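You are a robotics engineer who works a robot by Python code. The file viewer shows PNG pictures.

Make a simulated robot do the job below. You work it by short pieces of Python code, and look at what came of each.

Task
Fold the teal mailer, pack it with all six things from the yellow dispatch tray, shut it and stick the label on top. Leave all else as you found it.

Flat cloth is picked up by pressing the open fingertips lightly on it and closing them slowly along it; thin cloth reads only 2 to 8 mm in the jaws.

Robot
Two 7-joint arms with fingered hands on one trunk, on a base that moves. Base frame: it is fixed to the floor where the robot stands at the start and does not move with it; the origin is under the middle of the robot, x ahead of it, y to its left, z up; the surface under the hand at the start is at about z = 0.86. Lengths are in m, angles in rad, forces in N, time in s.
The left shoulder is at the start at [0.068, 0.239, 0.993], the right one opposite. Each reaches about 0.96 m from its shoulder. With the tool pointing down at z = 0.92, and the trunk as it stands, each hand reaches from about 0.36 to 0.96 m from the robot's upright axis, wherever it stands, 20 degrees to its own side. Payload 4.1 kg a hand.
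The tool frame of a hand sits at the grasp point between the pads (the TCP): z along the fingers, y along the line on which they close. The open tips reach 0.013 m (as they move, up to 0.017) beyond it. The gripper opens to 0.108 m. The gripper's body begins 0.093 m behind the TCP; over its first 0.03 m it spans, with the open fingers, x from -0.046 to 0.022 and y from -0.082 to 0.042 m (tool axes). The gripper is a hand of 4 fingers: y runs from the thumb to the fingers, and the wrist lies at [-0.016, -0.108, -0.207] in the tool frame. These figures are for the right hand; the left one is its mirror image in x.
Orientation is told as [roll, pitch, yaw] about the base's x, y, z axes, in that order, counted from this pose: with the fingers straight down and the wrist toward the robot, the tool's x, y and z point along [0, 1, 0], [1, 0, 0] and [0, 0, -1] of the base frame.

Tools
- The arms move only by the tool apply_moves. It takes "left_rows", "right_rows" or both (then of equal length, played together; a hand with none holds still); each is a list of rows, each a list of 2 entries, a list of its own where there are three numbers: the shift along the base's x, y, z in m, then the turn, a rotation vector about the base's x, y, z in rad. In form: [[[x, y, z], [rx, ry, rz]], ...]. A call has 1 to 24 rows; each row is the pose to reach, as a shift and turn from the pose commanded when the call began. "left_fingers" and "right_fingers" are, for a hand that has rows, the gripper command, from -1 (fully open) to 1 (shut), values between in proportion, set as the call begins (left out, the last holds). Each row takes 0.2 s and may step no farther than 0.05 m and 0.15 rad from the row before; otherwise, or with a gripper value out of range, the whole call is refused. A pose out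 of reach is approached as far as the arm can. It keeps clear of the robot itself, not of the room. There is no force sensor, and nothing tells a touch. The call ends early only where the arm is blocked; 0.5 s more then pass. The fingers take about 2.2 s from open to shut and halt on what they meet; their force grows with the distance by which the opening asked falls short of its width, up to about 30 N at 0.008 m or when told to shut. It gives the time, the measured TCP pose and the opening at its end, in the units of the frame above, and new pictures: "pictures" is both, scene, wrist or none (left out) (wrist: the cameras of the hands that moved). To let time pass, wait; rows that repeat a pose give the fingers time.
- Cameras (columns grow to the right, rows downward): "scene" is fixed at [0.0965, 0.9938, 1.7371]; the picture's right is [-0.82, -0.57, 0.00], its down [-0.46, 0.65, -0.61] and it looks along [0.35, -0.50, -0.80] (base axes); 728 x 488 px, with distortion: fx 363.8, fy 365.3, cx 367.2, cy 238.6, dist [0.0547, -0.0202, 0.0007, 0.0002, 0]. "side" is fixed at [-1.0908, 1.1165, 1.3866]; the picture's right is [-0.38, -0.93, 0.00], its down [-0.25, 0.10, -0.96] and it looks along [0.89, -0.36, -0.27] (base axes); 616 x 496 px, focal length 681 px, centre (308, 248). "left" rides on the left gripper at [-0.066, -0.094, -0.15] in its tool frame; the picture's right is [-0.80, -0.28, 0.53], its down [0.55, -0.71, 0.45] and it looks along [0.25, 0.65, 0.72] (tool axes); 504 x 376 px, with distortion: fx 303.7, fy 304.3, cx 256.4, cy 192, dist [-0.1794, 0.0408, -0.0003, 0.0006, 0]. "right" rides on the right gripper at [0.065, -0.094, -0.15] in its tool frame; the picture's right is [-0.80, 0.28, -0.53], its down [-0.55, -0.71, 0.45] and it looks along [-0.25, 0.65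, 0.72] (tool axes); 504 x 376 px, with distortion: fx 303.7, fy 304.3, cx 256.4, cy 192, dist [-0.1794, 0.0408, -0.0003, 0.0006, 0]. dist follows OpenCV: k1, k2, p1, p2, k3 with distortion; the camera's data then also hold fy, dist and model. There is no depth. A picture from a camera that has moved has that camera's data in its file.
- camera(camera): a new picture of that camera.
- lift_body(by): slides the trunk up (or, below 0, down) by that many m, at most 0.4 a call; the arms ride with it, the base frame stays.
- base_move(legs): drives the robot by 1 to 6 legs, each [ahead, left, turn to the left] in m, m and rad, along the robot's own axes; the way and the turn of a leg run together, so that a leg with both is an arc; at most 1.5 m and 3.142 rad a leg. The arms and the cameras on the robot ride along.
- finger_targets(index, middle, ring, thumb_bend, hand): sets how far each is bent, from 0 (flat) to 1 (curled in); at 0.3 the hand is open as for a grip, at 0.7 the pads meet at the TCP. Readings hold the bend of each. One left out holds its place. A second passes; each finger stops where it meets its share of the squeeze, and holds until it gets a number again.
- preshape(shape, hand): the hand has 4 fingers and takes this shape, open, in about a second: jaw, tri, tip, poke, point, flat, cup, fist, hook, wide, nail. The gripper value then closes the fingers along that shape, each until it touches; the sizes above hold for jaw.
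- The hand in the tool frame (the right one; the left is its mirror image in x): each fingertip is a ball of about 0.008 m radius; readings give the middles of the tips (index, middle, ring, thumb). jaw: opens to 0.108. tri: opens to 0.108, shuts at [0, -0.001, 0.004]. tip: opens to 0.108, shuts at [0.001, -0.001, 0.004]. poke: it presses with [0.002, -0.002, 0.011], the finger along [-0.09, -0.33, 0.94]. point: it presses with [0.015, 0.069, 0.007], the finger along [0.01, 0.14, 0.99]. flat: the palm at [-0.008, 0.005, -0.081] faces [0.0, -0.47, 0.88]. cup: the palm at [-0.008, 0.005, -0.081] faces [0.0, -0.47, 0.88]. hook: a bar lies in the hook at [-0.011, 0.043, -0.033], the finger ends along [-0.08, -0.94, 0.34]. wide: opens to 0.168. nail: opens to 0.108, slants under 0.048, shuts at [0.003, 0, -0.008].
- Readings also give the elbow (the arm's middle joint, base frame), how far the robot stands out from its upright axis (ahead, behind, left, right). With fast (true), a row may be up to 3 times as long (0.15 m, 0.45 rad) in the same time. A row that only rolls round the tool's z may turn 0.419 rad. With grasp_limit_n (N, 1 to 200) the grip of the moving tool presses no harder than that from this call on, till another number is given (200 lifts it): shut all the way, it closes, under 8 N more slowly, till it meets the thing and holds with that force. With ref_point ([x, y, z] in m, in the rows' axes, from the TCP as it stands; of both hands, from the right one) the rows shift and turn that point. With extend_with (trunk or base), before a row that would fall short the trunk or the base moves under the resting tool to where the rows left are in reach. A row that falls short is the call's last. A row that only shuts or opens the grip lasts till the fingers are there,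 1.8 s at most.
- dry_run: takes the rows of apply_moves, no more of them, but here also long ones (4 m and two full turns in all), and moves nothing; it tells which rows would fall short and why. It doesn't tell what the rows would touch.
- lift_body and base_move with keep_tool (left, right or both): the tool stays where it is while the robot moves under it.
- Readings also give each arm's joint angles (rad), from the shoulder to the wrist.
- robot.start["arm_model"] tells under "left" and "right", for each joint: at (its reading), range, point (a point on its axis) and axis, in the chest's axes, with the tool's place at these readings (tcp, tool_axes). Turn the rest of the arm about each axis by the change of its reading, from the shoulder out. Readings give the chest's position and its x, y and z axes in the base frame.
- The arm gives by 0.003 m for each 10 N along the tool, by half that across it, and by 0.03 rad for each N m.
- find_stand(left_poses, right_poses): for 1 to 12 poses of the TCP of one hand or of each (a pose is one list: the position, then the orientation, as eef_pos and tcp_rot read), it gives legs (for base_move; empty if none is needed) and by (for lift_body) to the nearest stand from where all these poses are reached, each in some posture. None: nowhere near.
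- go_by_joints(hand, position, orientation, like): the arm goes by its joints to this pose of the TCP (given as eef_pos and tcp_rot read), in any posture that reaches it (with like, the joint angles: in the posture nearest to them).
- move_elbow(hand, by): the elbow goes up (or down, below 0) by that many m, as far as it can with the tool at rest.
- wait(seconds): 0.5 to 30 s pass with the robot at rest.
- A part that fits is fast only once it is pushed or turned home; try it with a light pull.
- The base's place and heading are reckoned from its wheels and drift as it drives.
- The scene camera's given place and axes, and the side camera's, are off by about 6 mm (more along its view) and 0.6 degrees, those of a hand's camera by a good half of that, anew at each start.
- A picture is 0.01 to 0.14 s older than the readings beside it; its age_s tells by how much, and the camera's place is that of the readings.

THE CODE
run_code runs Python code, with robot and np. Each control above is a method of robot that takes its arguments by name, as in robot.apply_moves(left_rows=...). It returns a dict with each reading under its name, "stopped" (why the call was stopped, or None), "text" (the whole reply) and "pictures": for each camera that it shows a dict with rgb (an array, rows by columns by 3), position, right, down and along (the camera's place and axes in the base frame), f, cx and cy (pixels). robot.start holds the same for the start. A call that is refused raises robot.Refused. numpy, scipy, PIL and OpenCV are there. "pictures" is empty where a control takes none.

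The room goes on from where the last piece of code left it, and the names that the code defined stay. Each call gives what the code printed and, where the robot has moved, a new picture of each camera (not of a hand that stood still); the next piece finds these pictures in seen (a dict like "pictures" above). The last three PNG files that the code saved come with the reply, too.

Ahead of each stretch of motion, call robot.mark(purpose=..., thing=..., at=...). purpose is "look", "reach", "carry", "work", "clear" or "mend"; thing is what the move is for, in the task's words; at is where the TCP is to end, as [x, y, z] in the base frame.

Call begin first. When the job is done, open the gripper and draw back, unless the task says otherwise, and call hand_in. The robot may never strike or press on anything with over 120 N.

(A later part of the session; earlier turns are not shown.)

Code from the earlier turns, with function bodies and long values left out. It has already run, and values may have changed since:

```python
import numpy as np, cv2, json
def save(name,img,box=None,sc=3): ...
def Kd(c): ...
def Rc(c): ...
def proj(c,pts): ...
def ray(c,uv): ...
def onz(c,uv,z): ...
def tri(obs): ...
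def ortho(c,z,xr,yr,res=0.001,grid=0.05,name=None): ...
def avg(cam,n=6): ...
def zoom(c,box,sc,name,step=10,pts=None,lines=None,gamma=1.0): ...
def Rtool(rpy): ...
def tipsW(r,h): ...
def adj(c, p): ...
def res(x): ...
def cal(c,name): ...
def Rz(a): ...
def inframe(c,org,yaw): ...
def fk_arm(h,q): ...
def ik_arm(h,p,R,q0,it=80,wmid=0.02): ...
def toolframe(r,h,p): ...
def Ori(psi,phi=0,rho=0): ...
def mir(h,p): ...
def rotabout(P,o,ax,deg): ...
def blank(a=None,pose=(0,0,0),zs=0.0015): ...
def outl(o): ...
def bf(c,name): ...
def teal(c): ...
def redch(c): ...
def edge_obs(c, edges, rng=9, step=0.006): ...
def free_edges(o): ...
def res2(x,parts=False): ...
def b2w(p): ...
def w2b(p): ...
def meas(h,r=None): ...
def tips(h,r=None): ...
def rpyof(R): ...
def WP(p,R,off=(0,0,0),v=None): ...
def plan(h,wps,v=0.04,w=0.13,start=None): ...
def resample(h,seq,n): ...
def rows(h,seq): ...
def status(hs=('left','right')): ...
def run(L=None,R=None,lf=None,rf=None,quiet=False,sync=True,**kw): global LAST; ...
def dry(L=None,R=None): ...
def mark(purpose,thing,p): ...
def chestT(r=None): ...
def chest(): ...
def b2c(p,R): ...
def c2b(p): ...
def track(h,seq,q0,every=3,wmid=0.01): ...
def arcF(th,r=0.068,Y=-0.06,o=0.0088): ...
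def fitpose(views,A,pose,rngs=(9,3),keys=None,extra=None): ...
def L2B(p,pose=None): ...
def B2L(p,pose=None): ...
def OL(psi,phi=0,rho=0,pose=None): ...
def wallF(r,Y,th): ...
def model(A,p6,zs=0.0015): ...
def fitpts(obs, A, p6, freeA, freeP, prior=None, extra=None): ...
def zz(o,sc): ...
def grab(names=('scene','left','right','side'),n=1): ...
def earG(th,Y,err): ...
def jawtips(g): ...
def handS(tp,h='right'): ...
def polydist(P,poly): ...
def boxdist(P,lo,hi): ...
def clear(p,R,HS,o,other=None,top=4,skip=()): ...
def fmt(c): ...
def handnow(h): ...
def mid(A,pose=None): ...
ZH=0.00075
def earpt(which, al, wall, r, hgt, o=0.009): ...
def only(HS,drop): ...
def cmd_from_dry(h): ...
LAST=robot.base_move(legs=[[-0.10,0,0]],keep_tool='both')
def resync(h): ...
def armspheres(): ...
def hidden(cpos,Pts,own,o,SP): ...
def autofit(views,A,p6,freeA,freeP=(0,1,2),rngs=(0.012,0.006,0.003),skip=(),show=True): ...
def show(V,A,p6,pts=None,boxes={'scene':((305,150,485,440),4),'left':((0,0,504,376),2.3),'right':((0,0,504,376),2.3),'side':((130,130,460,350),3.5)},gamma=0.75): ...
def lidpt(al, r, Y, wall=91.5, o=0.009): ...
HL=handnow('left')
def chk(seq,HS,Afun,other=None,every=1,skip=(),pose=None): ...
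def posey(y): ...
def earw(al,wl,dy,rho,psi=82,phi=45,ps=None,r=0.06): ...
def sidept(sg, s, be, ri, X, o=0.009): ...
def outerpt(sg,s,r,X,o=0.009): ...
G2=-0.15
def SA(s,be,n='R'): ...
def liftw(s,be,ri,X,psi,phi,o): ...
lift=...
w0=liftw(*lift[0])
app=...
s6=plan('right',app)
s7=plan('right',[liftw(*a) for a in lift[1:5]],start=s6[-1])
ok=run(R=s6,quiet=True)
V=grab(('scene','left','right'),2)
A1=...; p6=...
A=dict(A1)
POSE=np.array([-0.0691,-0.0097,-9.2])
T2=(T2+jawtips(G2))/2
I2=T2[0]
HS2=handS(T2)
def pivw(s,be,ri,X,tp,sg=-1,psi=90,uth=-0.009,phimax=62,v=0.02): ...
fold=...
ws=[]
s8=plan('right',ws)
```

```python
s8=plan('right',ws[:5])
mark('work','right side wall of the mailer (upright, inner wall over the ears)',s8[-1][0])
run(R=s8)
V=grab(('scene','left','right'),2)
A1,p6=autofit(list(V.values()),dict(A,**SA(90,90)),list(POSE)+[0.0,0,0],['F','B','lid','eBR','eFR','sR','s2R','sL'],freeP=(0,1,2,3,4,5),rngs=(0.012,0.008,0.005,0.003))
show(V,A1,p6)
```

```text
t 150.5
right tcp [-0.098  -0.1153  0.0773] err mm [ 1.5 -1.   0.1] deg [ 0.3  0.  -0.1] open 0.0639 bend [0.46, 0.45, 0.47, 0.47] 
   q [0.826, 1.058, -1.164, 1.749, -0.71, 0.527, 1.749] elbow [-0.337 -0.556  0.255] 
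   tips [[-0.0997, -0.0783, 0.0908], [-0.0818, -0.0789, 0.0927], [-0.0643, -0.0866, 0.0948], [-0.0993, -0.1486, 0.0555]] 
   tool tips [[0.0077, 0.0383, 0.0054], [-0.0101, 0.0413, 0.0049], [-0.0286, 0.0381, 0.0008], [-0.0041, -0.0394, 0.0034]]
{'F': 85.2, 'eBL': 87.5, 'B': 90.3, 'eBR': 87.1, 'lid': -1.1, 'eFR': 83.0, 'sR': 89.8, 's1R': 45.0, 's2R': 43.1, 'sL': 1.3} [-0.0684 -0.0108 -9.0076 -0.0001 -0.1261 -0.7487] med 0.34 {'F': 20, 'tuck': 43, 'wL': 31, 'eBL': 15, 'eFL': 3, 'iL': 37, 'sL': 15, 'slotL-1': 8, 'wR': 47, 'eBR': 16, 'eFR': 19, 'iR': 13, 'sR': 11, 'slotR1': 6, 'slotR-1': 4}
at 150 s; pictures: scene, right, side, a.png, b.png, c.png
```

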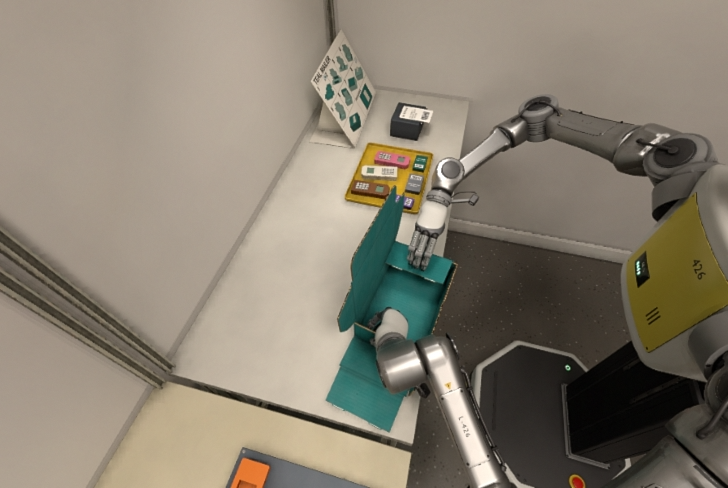

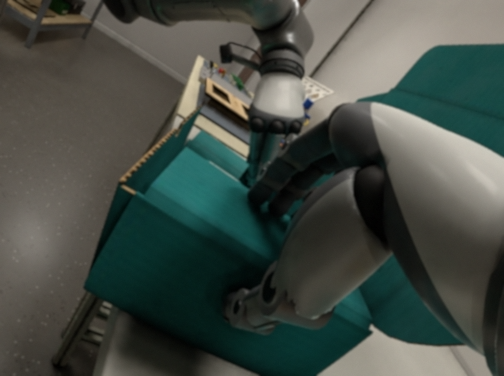

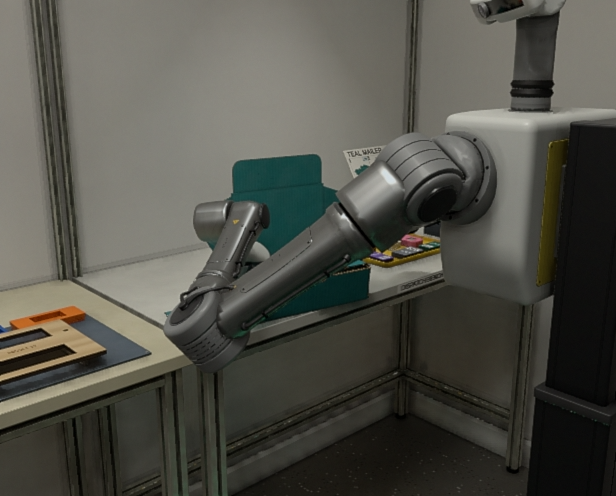

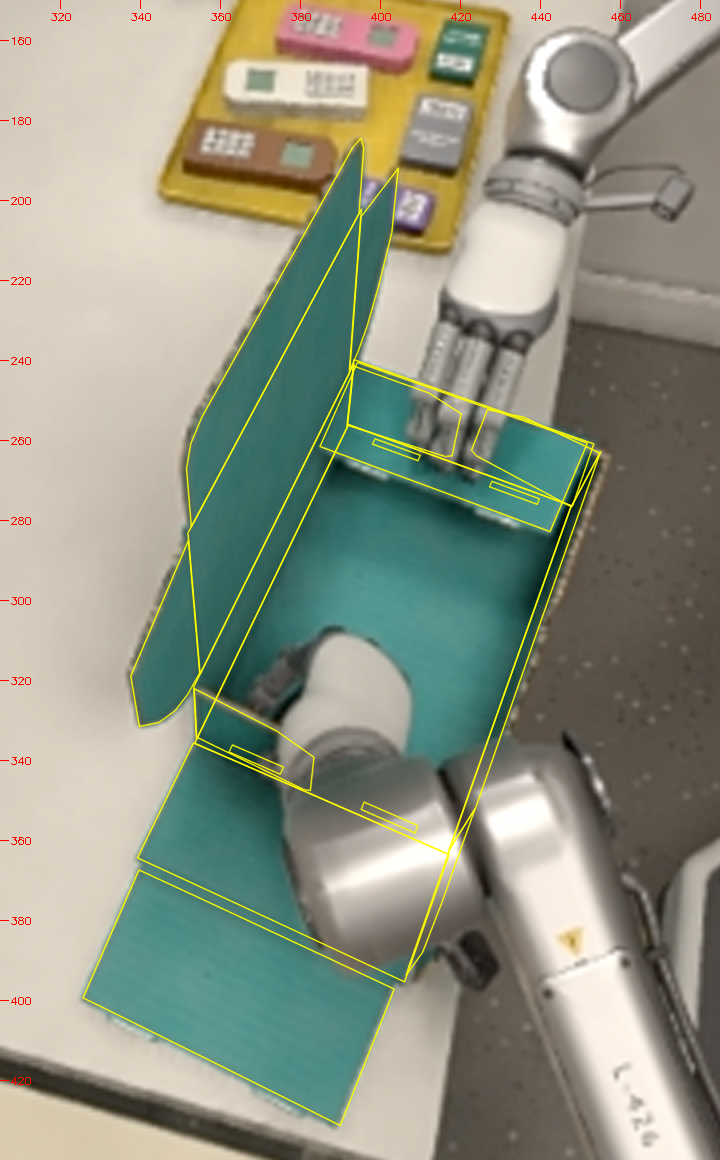

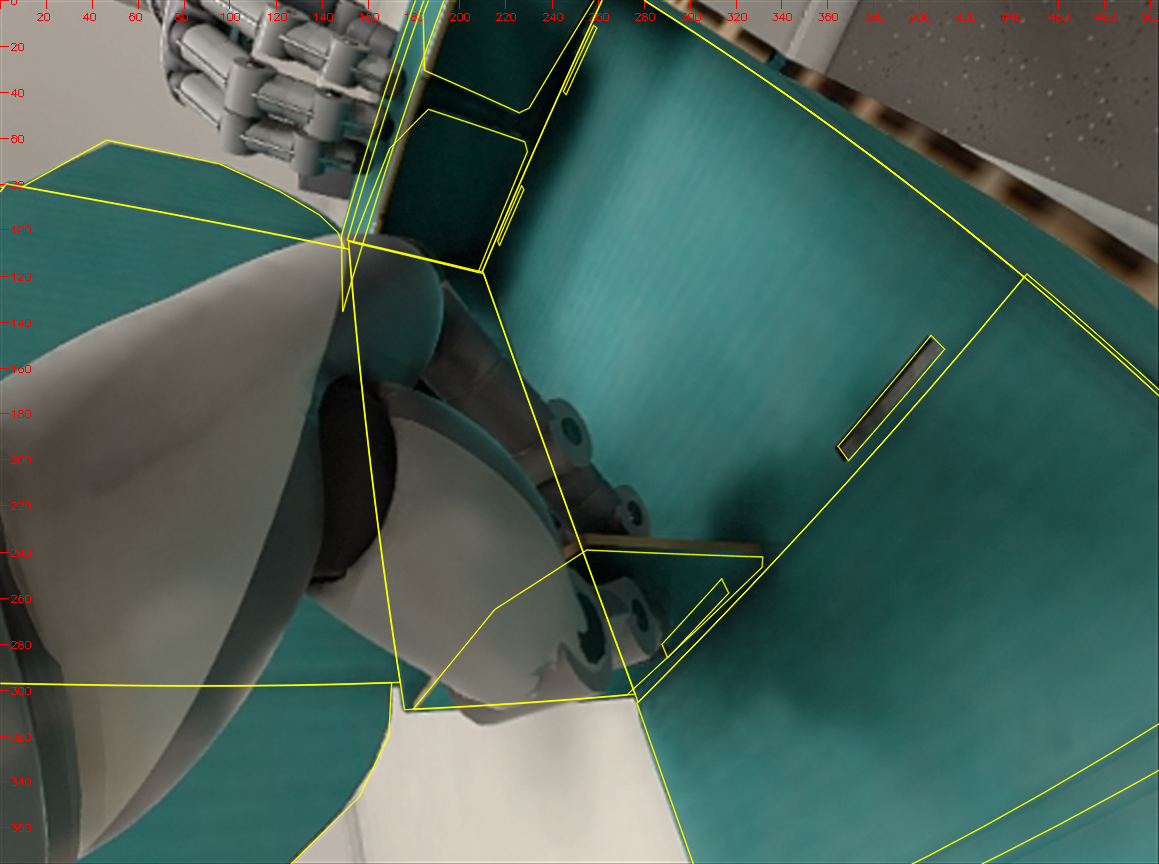

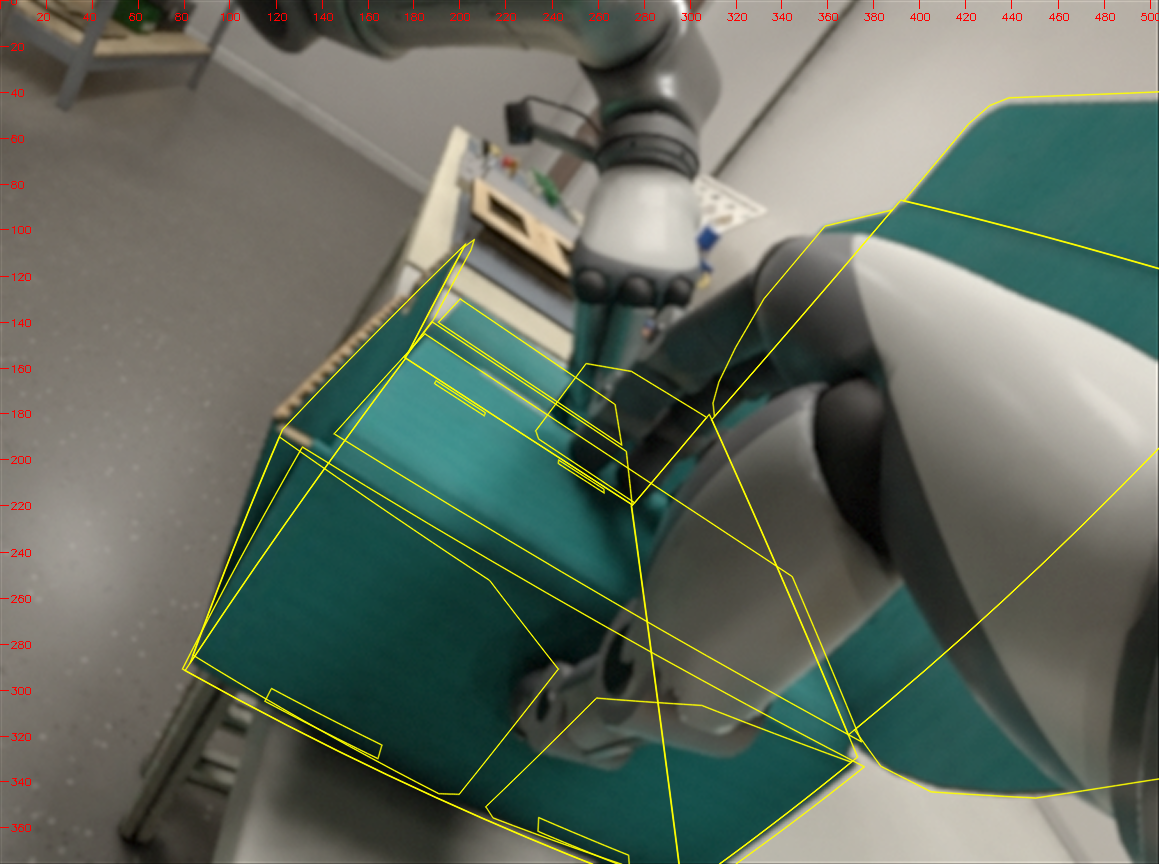

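```python
POSE=np.array([-0.0684,-0.0106,-9.05]); A.update(F=84,B=91.3,eBR=90,eFR=91,lid=0,sL=0)
ws=[]
for s,be,ri in ((90.5,106,0.058),(90.5,121,0.060)):
    w,phi=pivw(s,be,ri,-0.022,T2,v=0.014); ws.append(w); p=w[0]-w[1]@w[2]
    print(s,be,round(phi,1),B2L(w[0]).round(3),'th',B2L(p+w[1]@T2[3]).round(3),fmt(clear(p,w[1],HS2,mid(dict(A,**SA(s,be))),HL,top=7)))
s9=plan('right',ws)
# closing phase: thumb stays on the outer wall
s10=[]
for g,phi,zt in ((0.2,22,0.024),(0.38,19,0.024),(0.55,16,0.024),(0.70,13,0.024),(0.82,10,0.024),(0.84,8,0.024)):
    tp=jawtips(g); R=OL(90,phi,0); th=L2B([-0.010-(g+0.15)*0.004,-0.1325-0.009,zt]); p=th-R@tp[3]; s10.append((p,R))
    f=B2L(p+R@tp[0]); u=f[1]+0.1325
    from scipy.optimize import brentq
    def e(be):
        a=sidept(-1,90,be,0,0); b=sidept(-1,90,be,0.05,0); d=(b-a)/0.05; q=f-a; return d[1]*q[2]-d[2]*q[1]
    be=brentq(e,90,200); a=sidept(-1,90,be,0,f[0])
    print(g,B2L(p).round(3),'f',f.round(3),'be',round(be),'r',np.linalg.norm(f-a).round(3),fmt(clear(p,R,handS(tp),mid(dict(A,**SA(90,be))),HL,top=5)))
    HSx=handS(tp); Pw=p+HSx[0]@R.T; o=mid(dict(A,**SA(90,be))); d=np.minimum(polydist(Pw,o['iR']),polydist(Pw,o['sR']))-HSx[1]-0.00075
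    print('    ',{n:round(float(min(d[k] for k in range(len(d)) if HSx[2][k]==n))*1000) for n in ('idxP','idxM','midM','ringM','thB','thP','thD','palm')})
dry(R=s9+s10)
```

```text
90.5 106 21.6 [-0.022 -0.069  0.075] th [-0.009 -0.141  0.047] iR/idxT:0 sR/thT:0 eFR/thT:4 eBR/thT:9 base/thT:38 table/thT:39 wR/palm:41
90.5 121 24.9 [-0.022 -0.071  0.058] th [-0.009 -0.141  0.027] iR/idxT:0 sR/thT:0 eFR/thT:4 eBR/thT:9 base/thT:19 table/thT:19 wR/palm:42
0.2 [-0.014 -0.115  0.038] f [-0.022 -0.087  0.045] be 142 r 0.053 iR/idxT:0 sR/thT:0 eFR/thT:5 eBR/thT:11 table/thT:16
     {'idxP': 23, 'idxM': 5, 'midM': 7, 'ringM': 8, 'thB': 19, 'thP': 7, 'thD': 2, 'palm': 32}
0.38 [-0.014 -0.119  0.035] f [-0.022 -0.095  0.039] be 152 r 0.052 iR/idxT:0 sR/thT:0 eFR/thT:5 eBR/thT:12 table/thT:16
     {'idxP': 19, 'idxM': 4, 'midM': 6, 'ringM': 6, 'thB': 18, 'thP': 7, 'thD': 2, 'palm': 30}
0.55 [-0.014 -0.123  0.033] f [-0.022 -0.102  0.034] be 162 r 0.051 iR/idxT:0 sR/thT:0 eFR/thT:5 eBR/thT:12 table/thT:16
     {'idxP': 15, 'idxM': 4, 'midM': 6, 'ringM': 5, 'thB': 18, 'thP': 6, 'thD': 2, 'palm': 28}
0.7 [-0.014 -0.126  0.031] f [-0.022 -0.11   0.03 ] be 171 r 0.051 iR/idxT:0 sR/thT:0 eFR/thT:5 eBR/ringT:11 table/thT:16
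     {'idxP': 12, 'idxM': 3, 'midM': 5, 'ringM': 4, 'thB': 17, 'thP': 6, 'thD': 2, 'palm': 27}
0.82 [-0.014 -0.129  0.029] f [-0.022 -0.115  0.028] be 178 r 0.052 iR/ringT:-0 sR/thT:0 eFR/idxT:4 eBR/ringT:5 table/thT:16
     {'idxP': 10, 'idxM': 3, 'midM': 5, 'ringM': 4, 'thB': 16, 'thP': 6, 'thD': 2, 'palm': 26}
0.84 [-0.014 -0.129  0.029] f [-0.022 -0.116  0.026] be 179 r 0.053 iR/ringT:0 sR/thT:0 eFR/idxT:3 eBR/ringT:4 table/thT:16
     {'idxP': 11, 'idxM': 3, 'midM': 5, 'ringM': 4, 'thB': 15, 'thP': 5, 'thD': 2, 'palm': 26}
every row is in reach
right fingertips at the last pose, as now bent (base frame): [[0.277, 0.482, 0.889], [0.294, 0.488, 0.89], [0.312, 0.489, 0.893], [0.303, 0.409, 0.88]]
at 150 s; pictures: scene, side
```

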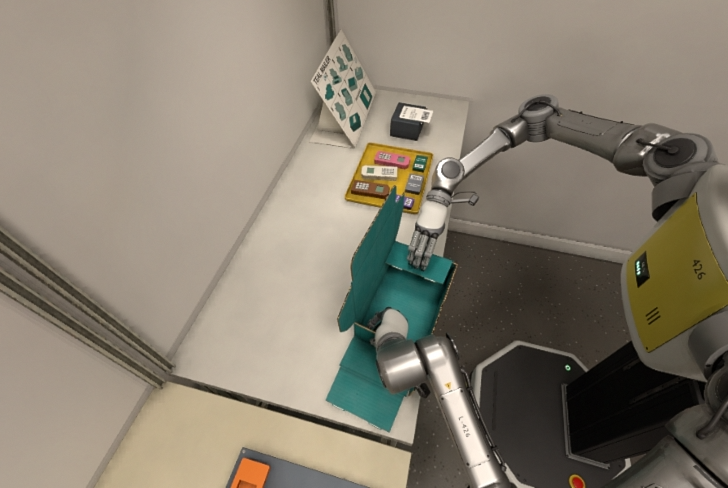

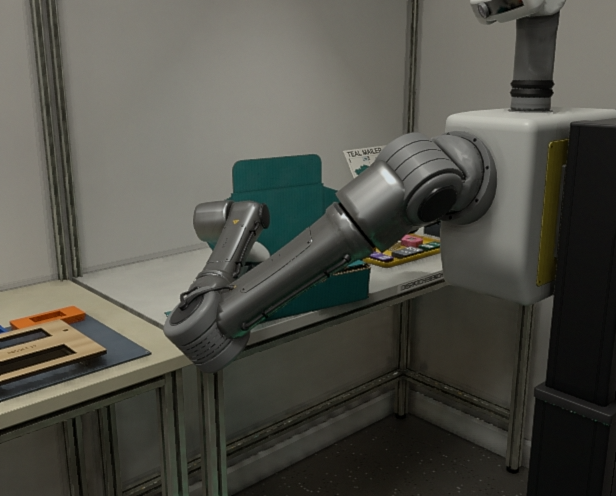

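```python
mark('work','right inner wall of the mailer (fold down, press against the ears)',s10[-1][0])
run(R=s9,quiet=True)
run(R=s10+[s10[-1]],rf=1,grasp_limit_n=200)
print(LAST['text'][:600])
V=grab(('scene','left','right'),2)
A1,p6=autofit(list(V.values()),dict(A,**SA(90,178)),list(POSE)+[0.0,0,0],['F','B','lid','sR','s2R','sL'],freeP=(0,1,2,3,4,5),rngs=(0.008,0.005,0.003),skip=('eFR','eBR'))
show(V,A1,p6)
print(np.array([B2L(t,p6[:3]) for t in tips('right')]).round(4))
```

```text
t 153.7
right tcp [-0.1016 -0.1341  0.0327] err mm [0.7 1.8 3.9] deg [ 0.6 -0.3 -0.2] open 0.0383 bend [0.54, 0.54, 0.54, 0.61] 
   q [1.129, 1.065, -1.492, 1.716, -1.014, 0.532, 2.133] elbow [-0.288 -0.534  0.323] 
   tips [[-0.1044, -0.1034, 0.0332], [-0.0867, -0.1051, 0.0328], [-0.069, -0.1097, 0.0368], [-0.1045, -0.1476, 0.0306]] 
   tool tips [[0.0077, 0.0296, 0.0039], [-0.01, 0.0306, 0.0045], [-0.0282, 0.0295, 0.0004], [0.0007, -0.014, 0.0]]
time_s: 153.7
left_eef_pos: [0.282, 0.7019, 0.8968]
left_tcp_rot: [0.532, 0.002, -1.391]
left_opening: 0.0002
left_shape: jaw
left_bend: [0.72, 0.72, 0.72, 0.64]
left_fingertips: [[-0.0087, -0.0028, 0.0031], [0.0088, -0.0021, 0.0034], [0.0276, -0.0014, -0.001], [0.0001, -0.0156, 0.0031]]
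left_joint angles: [0.562, 0.733, -0.553, 2.011, 1.169, -1.147, -0.997]
left_elbow: [-0.1436, 0.8909, 0.9912]
right_eef_pos: [0.2921, 0.4478, 0.8927]
right_tcp_rot: [-0.003, -0.15, 1.761]
right_opening: 0.0383
right_shape: jaw
right_bend: [0.54, 0.54, 0.54, 0.61]
right_fingertips: [[0.0077, 0.0296, 0.0039], [-
{'F': 84.9, 'eBL': 87.5, 'B': 90.5, 'eBR': 90.0, 'lid': 1.2, 'eFR': 91.0, 'sR': 91.4, 's1R': 89.0, 's2R': 88.9, 'sL': 0.3} [-0.0691 -0.0103 -9.1978  0.0012 -0.2953  0.7598] med 0.25 {'F': 18, 'tuck': 37, 'wL': 48, 'eBL': 18, 'eFL': 1, 'iL': 37, 'sL': 9, 'slotL-1': 9, 'wR': 39, 'iR': 8, 'sR': 22, 'slotR1': 6, 'slotR-1': 7}
[[-0.02   -0.0975  0.0332]
 [-0.0023 -0.0964  0.0328]
 [ 0.0159 -0.0981  0.0368]
 [-0.013  -0.1412  0.0306]]
at 154 s; pictures: scene, right, side, a.png, b.png, c.png
```

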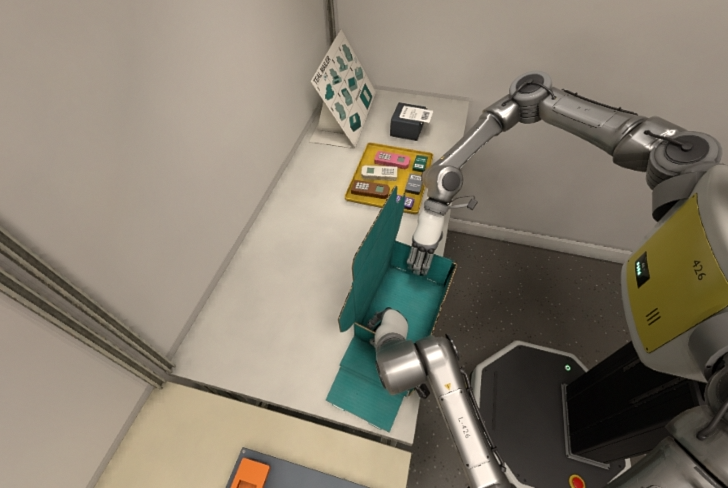

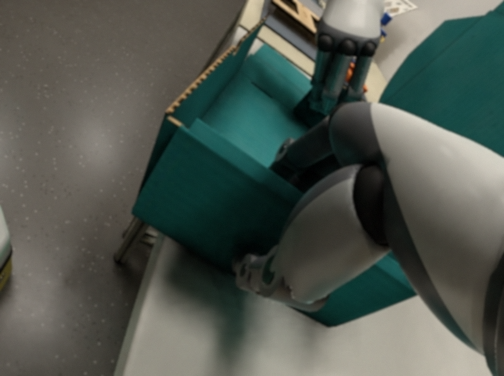

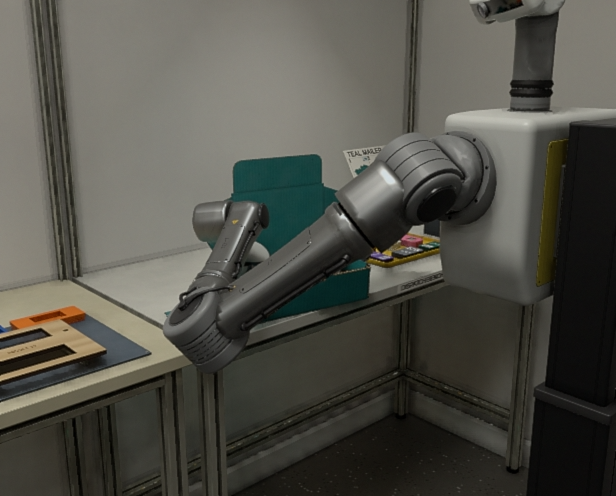

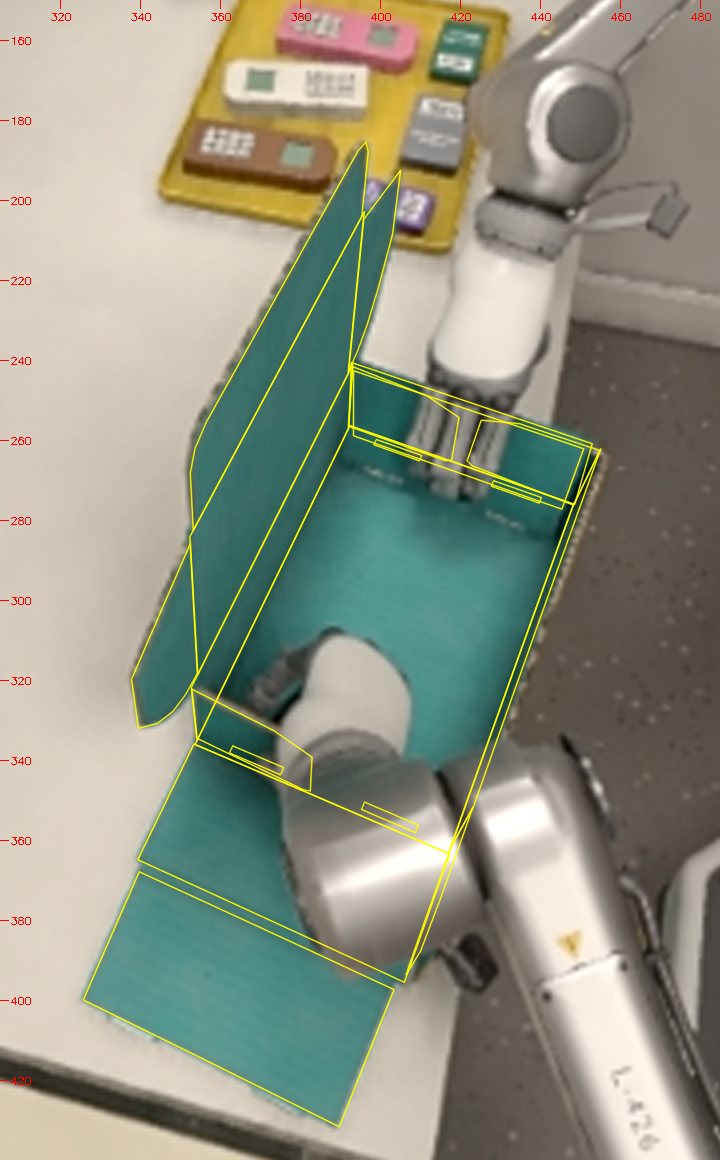

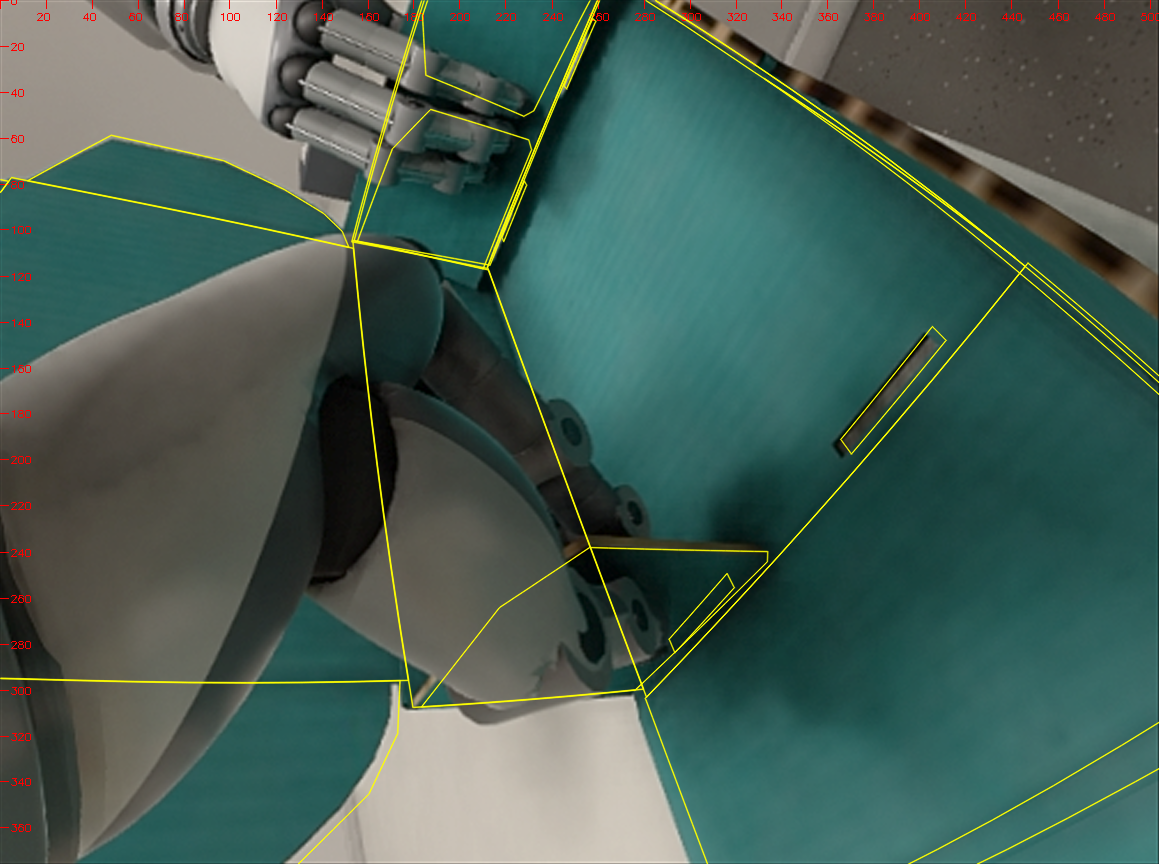

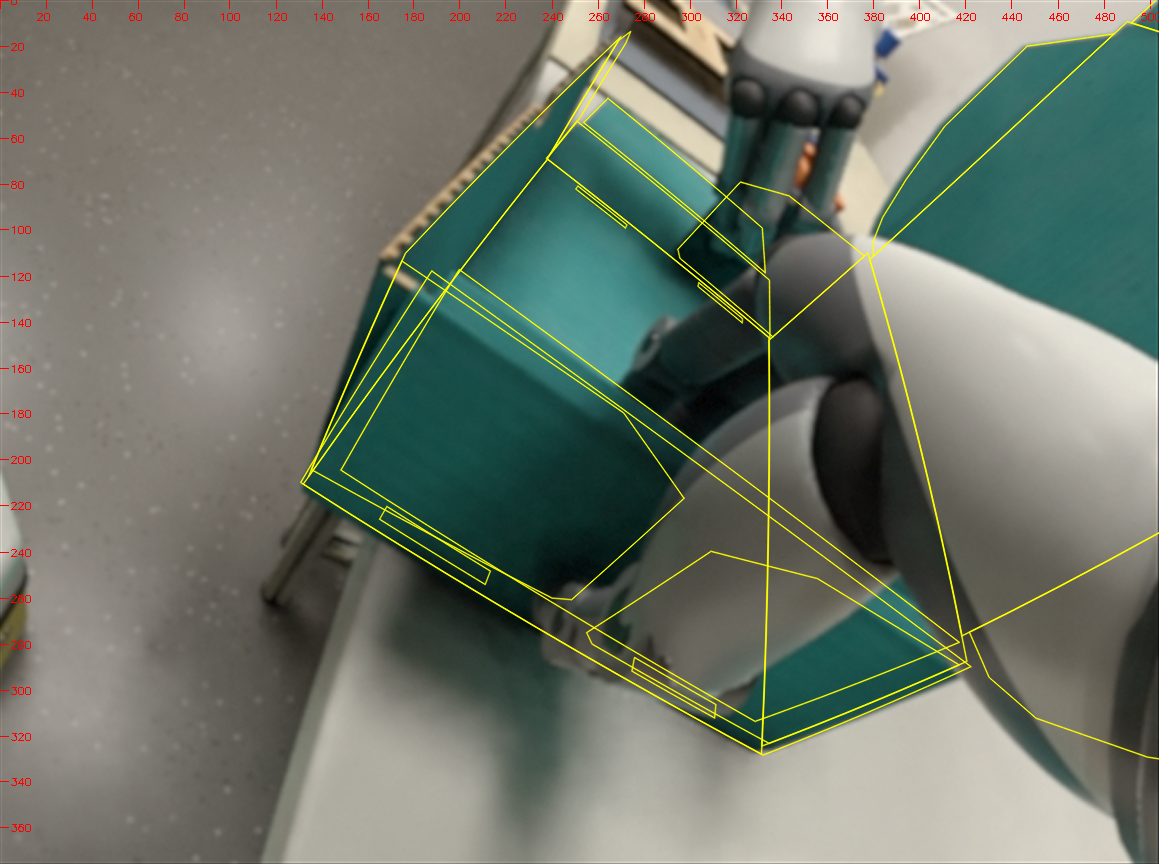

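```python
LAST=robot.wait(seconds=0.5); status()
print(np.array([B2L(t) for t in tips('right')]).round(4))
V=grab(('scene','left','right'),4)
zoom(V['scene'],(375,230,465,300),12,'a.png',10,gamma=0.7)
zoom(V['left'],(120,0,300,150),6,'b.png',10,gamma=0.7)
zoom(V['right'],(120,80,440,340),3.5,'c.png',20,gamma=0.7)
```

```text
left tcp [-0.0237  0.1079  0.0368] err mm [-1.1  0.   7.6] deg [ 0.1 -0.3 -0.2] open 0.0002 bend [0.72, 0.72, 0.72, 0.64] 
   q [0.562, 0.733, -0.553, 2.011, 1.169, -1.148, -0.997] elbow [-0.358  0.432  0.131] 
   tips [[-0.0291, 0.1117, 0.0297], [-0.0142, 0.1084, 0.0383], [-0.0005, 0.1053, 0.0517], [-0.0194, 0.123, 0.0342]] 
   tool tips [[-0.0087, -0.0028, 0.0031], [0.0088, -0.0021, 0.0034], [0.0276, -0.0014, -0.001], [0.0001, -0.0156, 0.0031]]
right tcp [-0.1014 -0.1342  0.0323] err mm [0.8 1.6 3.5] deg [ 0.5 -0.1 -0.2] open 0.0384 bend [0.54, 0.54, 0.55, 0.6] 
   q [1.129, 1.065, -1.492, 1.716, -1.014, 0.532, 2.133] elbow [-0.288 -0.534  0.323] 
   tips [[-0.1058, -0.1043, 0.0323], [-0.0866, -0.1053, 0.0324], [-0.0689, -0.1099, 0.0363], [-0.1048, -0.147, 0.0306]] 
   tool tips [[0.0091, 0.0285, 0.0042], [-0.01, 0.0306, 0.0045], [-0.0282, 0.0295, 0.0004], [0.0013, -0.0133, -0.0003]]
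[[-0.0222 -0.0984  0.0323]
 [-0.0031 -0.0964  0.0324]
 [ 0.0151 -0.0981  0.0363]
 [-0.0145 -0.1405  0.0306]]
at 154 s; pictures: scene, side, a.png, b.png, c.png
```

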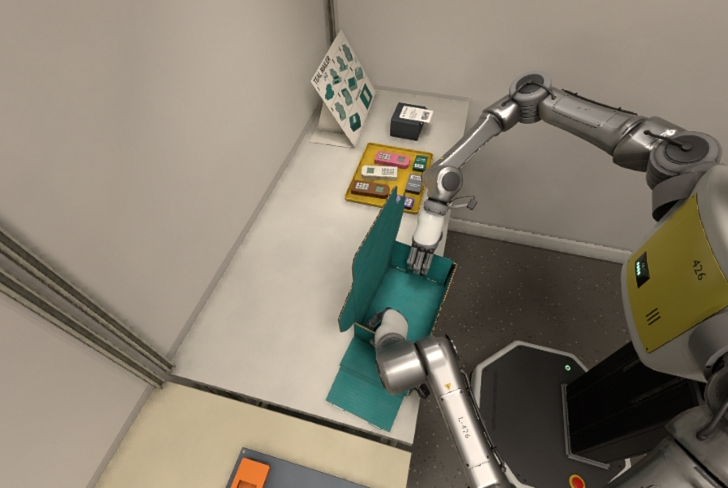

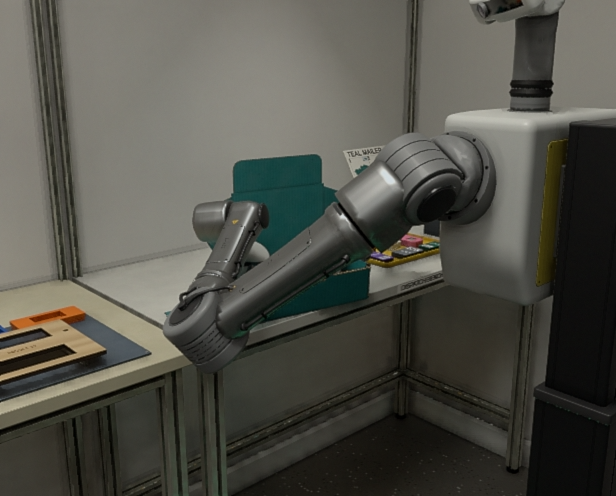

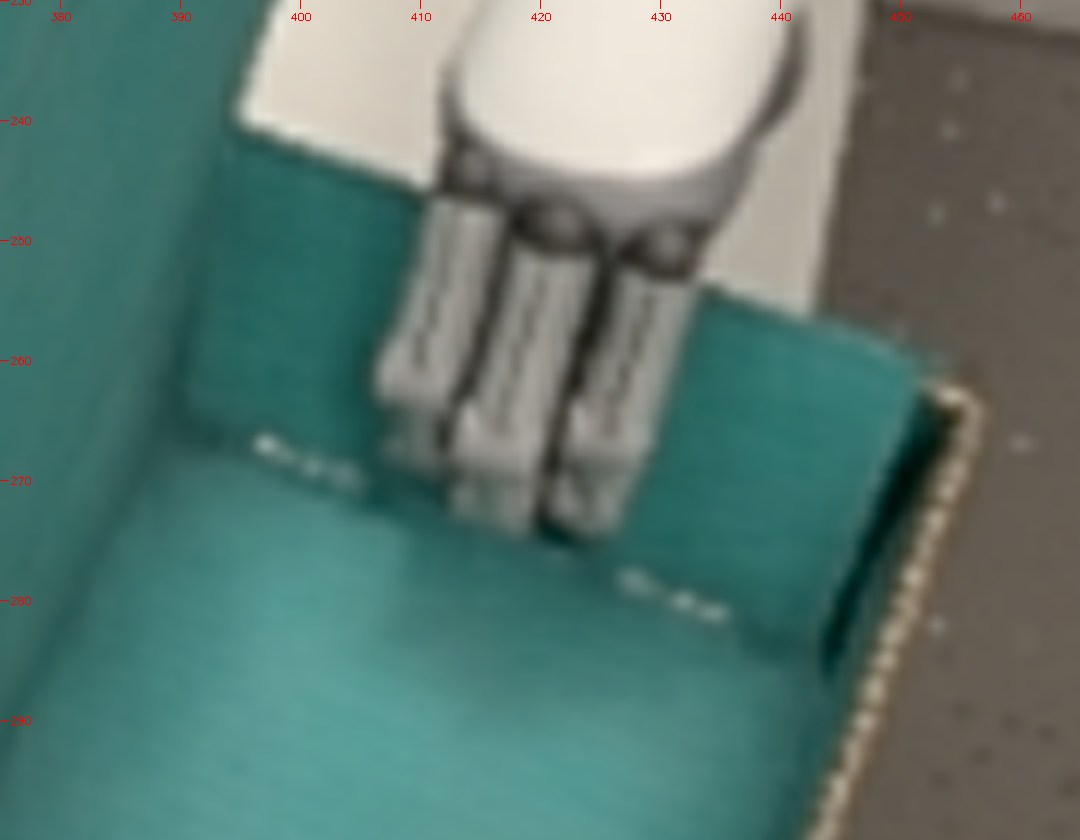

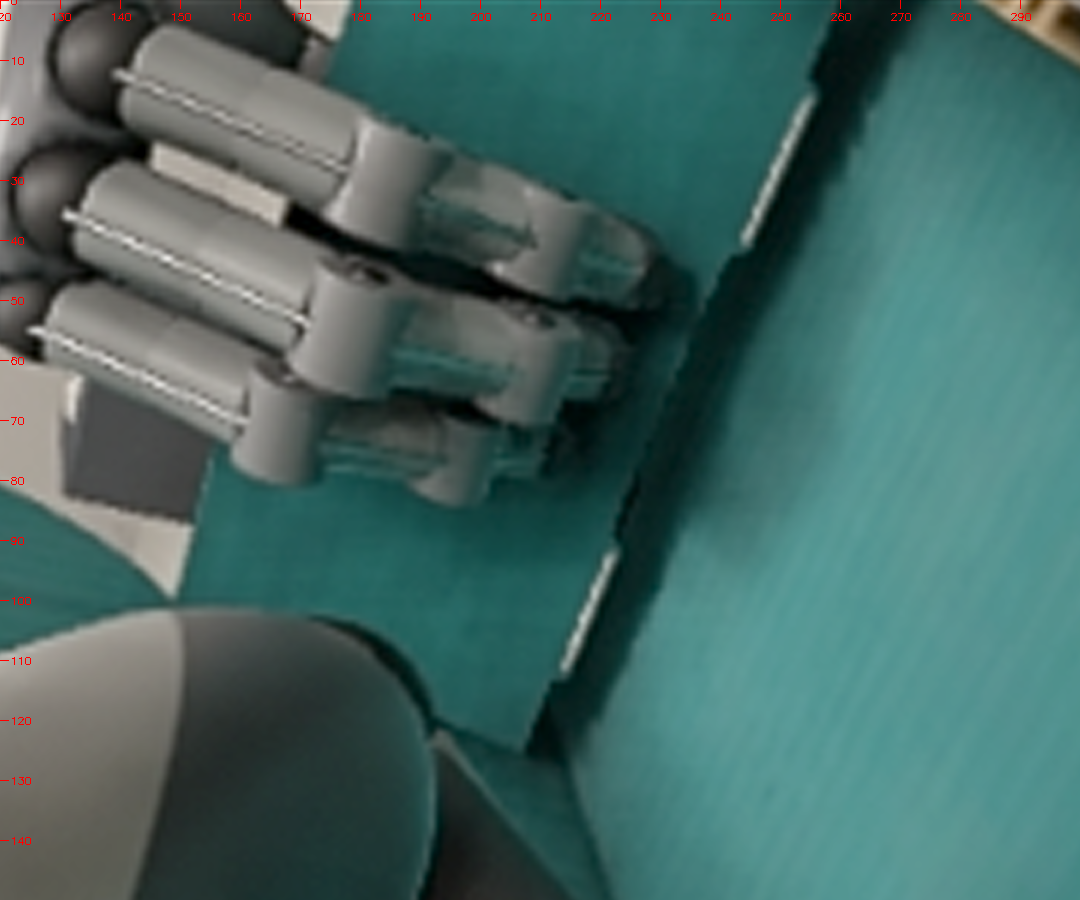

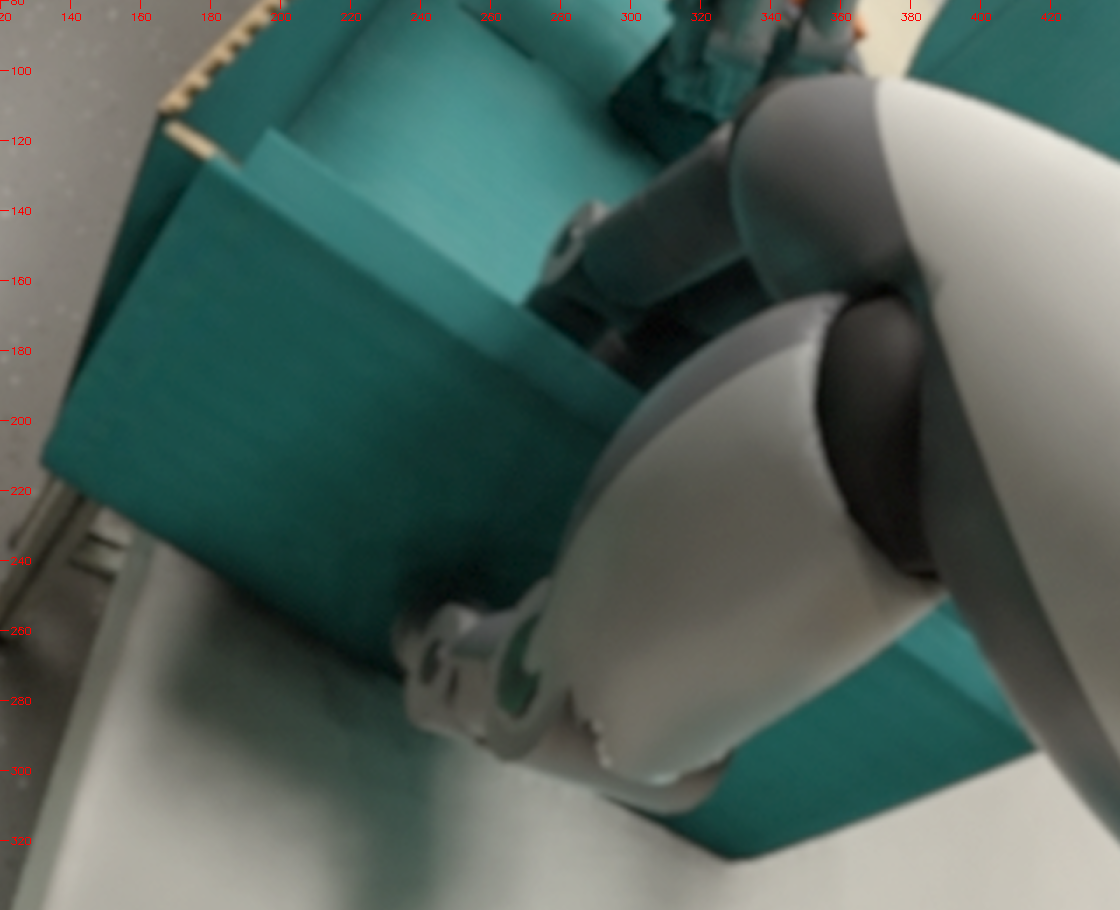

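```python
for a,b in (((214.2,112.2),(396.2,266.7)),((222.5,91.7),(405,270)),((244.2,40.8),(426.7,278)),((255.3,15.8),(435.7,281.2))):
    r=tri([(V['left'],a),(V['scene'],b)]); print(r, B2L(r[0] if isinstance(r,tuple) else r).round(4))
def onX(c,uv,X):
    a=onz(c,uv,0.0); o=c['position']; al,ol=B2L(a),B2L(o); t=(X-ol[0])/(al[0]-ol[0]); return ol+(al-ol)*t
def onY(c,uv,Y):
    a=onz(c,uv,0.0); o=c['position']; al,ol=B2L(a),B2L(o); t=(Y-ol[1])/(al[1]-ol[1]); return ol+(al-ol)*t
print('cam',B2L(V['right']['position']),B2L(V['left']['position']))
for uv in ((120+212/3.5,80+160/3.5),(120+45/3.5,80+465/3.5),(120+735/3.5,80+860/3.5),(120+1035/3.5,80+745/3.5),(120+165/3.5,80+125/3.5)):
    print(onY(V['right'],uv,-0.1333).round(4))
for Y in (-0.131,-0.129,-0.127,-0.125): print(Y,onY(V['right'],(120+272/3.5,80+128/3.5),Y).round(4),onY(V['right'],(120+243/3.5,80+168/3.5),Y).round(4),onY(V['left'],(120+200/6,480/6),Y).round(4))
zoom(V['right'],(155,95,235,165),14,'a.png',10,gamma=0.7)
zoom(V['right'],(360,230,440,310),12,'b.png',10,gamma=0.6)
```

```text
(array([-0.0264, -0.1127,  0.0156]), [array([ 0. , -0.3]), array([-0.1,  0. ])]) [ 0.0575 -0.0942  0.0156]
(array([-0.0531, -0.1084,  0.0156]), [array([-0. ,  0.1]), array([ 0., -0.])]) [ 0.0305 -0.0942  0.0156]
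(array([-0.1148, -0.0975,  0.0162]), [array([ 0.3, -1. ]), array([-0.4, -0. ])]) [-0.0322 -0.0931  0.0162]
(array([-0.1411, -0.0942,  0.0156]), [array([ 0.1, -0.2]), array([-0.1, -0. ])]) [-0.0586 -0.094   0.0156]
cam [-0.0762 -0.243   0.1629] [-0.0961  0.2159  0.1373]
[-0.0853 -0.1333  0.0785]
[-0.0837 -0.1333  0.0031]
[ 0.0797 -0.1333  0.0036]
[ 0.0814 -0.1333  0.0768]
[-0.0926 -0.1333  0.0788]
-0.131 [-0.0813 -0.131   0.0862] [-0.0816 -0.131   0.0785] [ 0.0534 -0.131   0.0871]
-0.129 [-0.0814 -0.129   0.0848] [-0.0817 -0.129   0.077 ] [ 0.0526 -0.129   0.0874]
-0.127 [-0.0815 -0.127   0.0834] [-0.0818 -0.127   0.0755] [ 0.0517 -0.127   0.0877]
-0.125 [-0.0816 -0.125   0.0821] [-0.0819 -0.125   0.074 ] [ 0.0509 -0.125   0.088 ]
at 154 s; pictures: a.png, b.png
```

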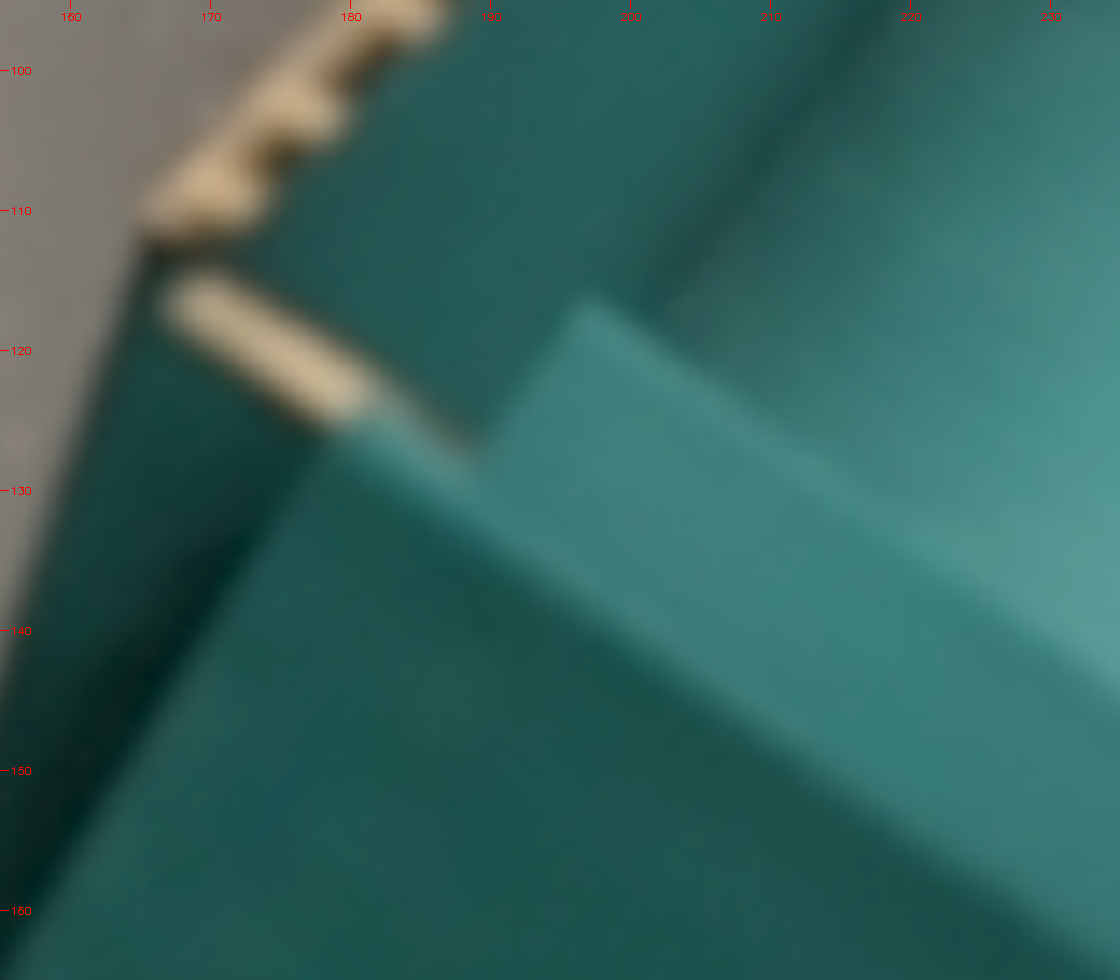

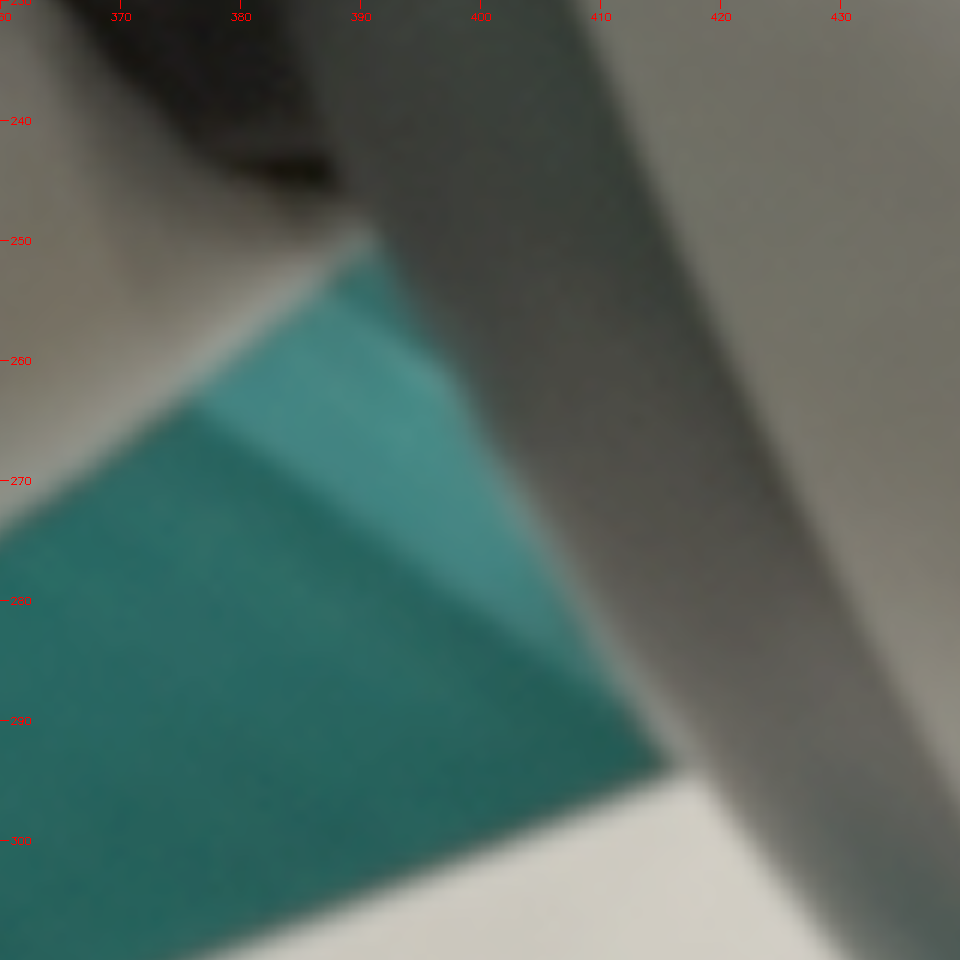

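```python
LAST=robot.finger_targets(hand='right',index=0.7,middle=0.7,ring=0.7); status(('right',))
print(LAST['text'][-700:])
print(np.array([B2L(t) for t in tips('right')]).round(4))
V=grab(('scene','left','right'),3)
zoom(V['scene'],(375,230,465,300),12,'a.png',10,gamma=0.7)
zoom(V['left'],(120,0,300,150),6,'b.png',10,gamma=0.7)
zoom(V['right'],(120,80,440,340),3.5,'c.png',20,gamma=0.7)
```

```text
right tcp [-0.1019 -0.1343  0.0345] err mm [0.4 1.6 5.7] deg [ 0.6 -0.7 -0. ] open 0.028 bend [0.53, 0.53, 0.53, 0.61] 
   q [1.129, 1.066, -1.487, 1.717, -1.014, 0.534, 2.126] elbow [-0.287 -0.538  0.325] 
   tips [[-0.1069, -0.1044, 0.0319], [-0.0889, -0.1067, 0.0318], [-0.0688, -0.1116, 0.0327], [-0.1034, -0.1475, 0.0331]] 
   tool tips [[0.0097, 0.028, 0.0068], [-0.0084, 0.0285, 0.0072], [-0.029, 0.027, 0.0062], [-0.0006, -0.0134, -0.0006]]
.997]
left_elbow: [-0.1436, 0.8909, 0.9912]
right_eef_pos: [0.2919, 0.4475, 0.8945]
right_tcp_rot: [-0.01, -0.152, 1.765]
right_opening: 0.028
right_shape: fingers
right_bend: [0.53, 0.53, 0.53, 0.61]
right_fingertips: [[0.0097, 0.028, 0.0068], [-0.0084, 0.0285, 0.0072], [-0.029, 0.027, 0.0062], [-0.0006, -0.0134, -0.0006]]
right_joint angles: [1.129, 1.066, -1.487, 1.717, -1.014, 0.534, 2.126]
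right_elbow: [0.2567, 0.005, 1.1848]
trunk travel left (down, up): [-0.724, 0.216]
robot x, y, heading: [-0.2586, 0.3532, 0.356]
stands out: [0.662, 0.289, 0.544, 0.584]
chest position: [-0.2553, 0.3547, 1.2187]
chest axes: [[0.9379, 0.3468, -0.0015], [-0.3468, 0.9379, -0.0005], [0.0012, 0.0009, 1.0]]
[[-0.0232 -0.0987  0.0319]
 [-0.0051 -0.0981  0.0318]
 [ 0.0154 -0.0998  0.0327]
 [-0.013  -0.1407  0.0331]]
at 155 s; pictures: scene, right, side, a.png, b.png, c.png
```

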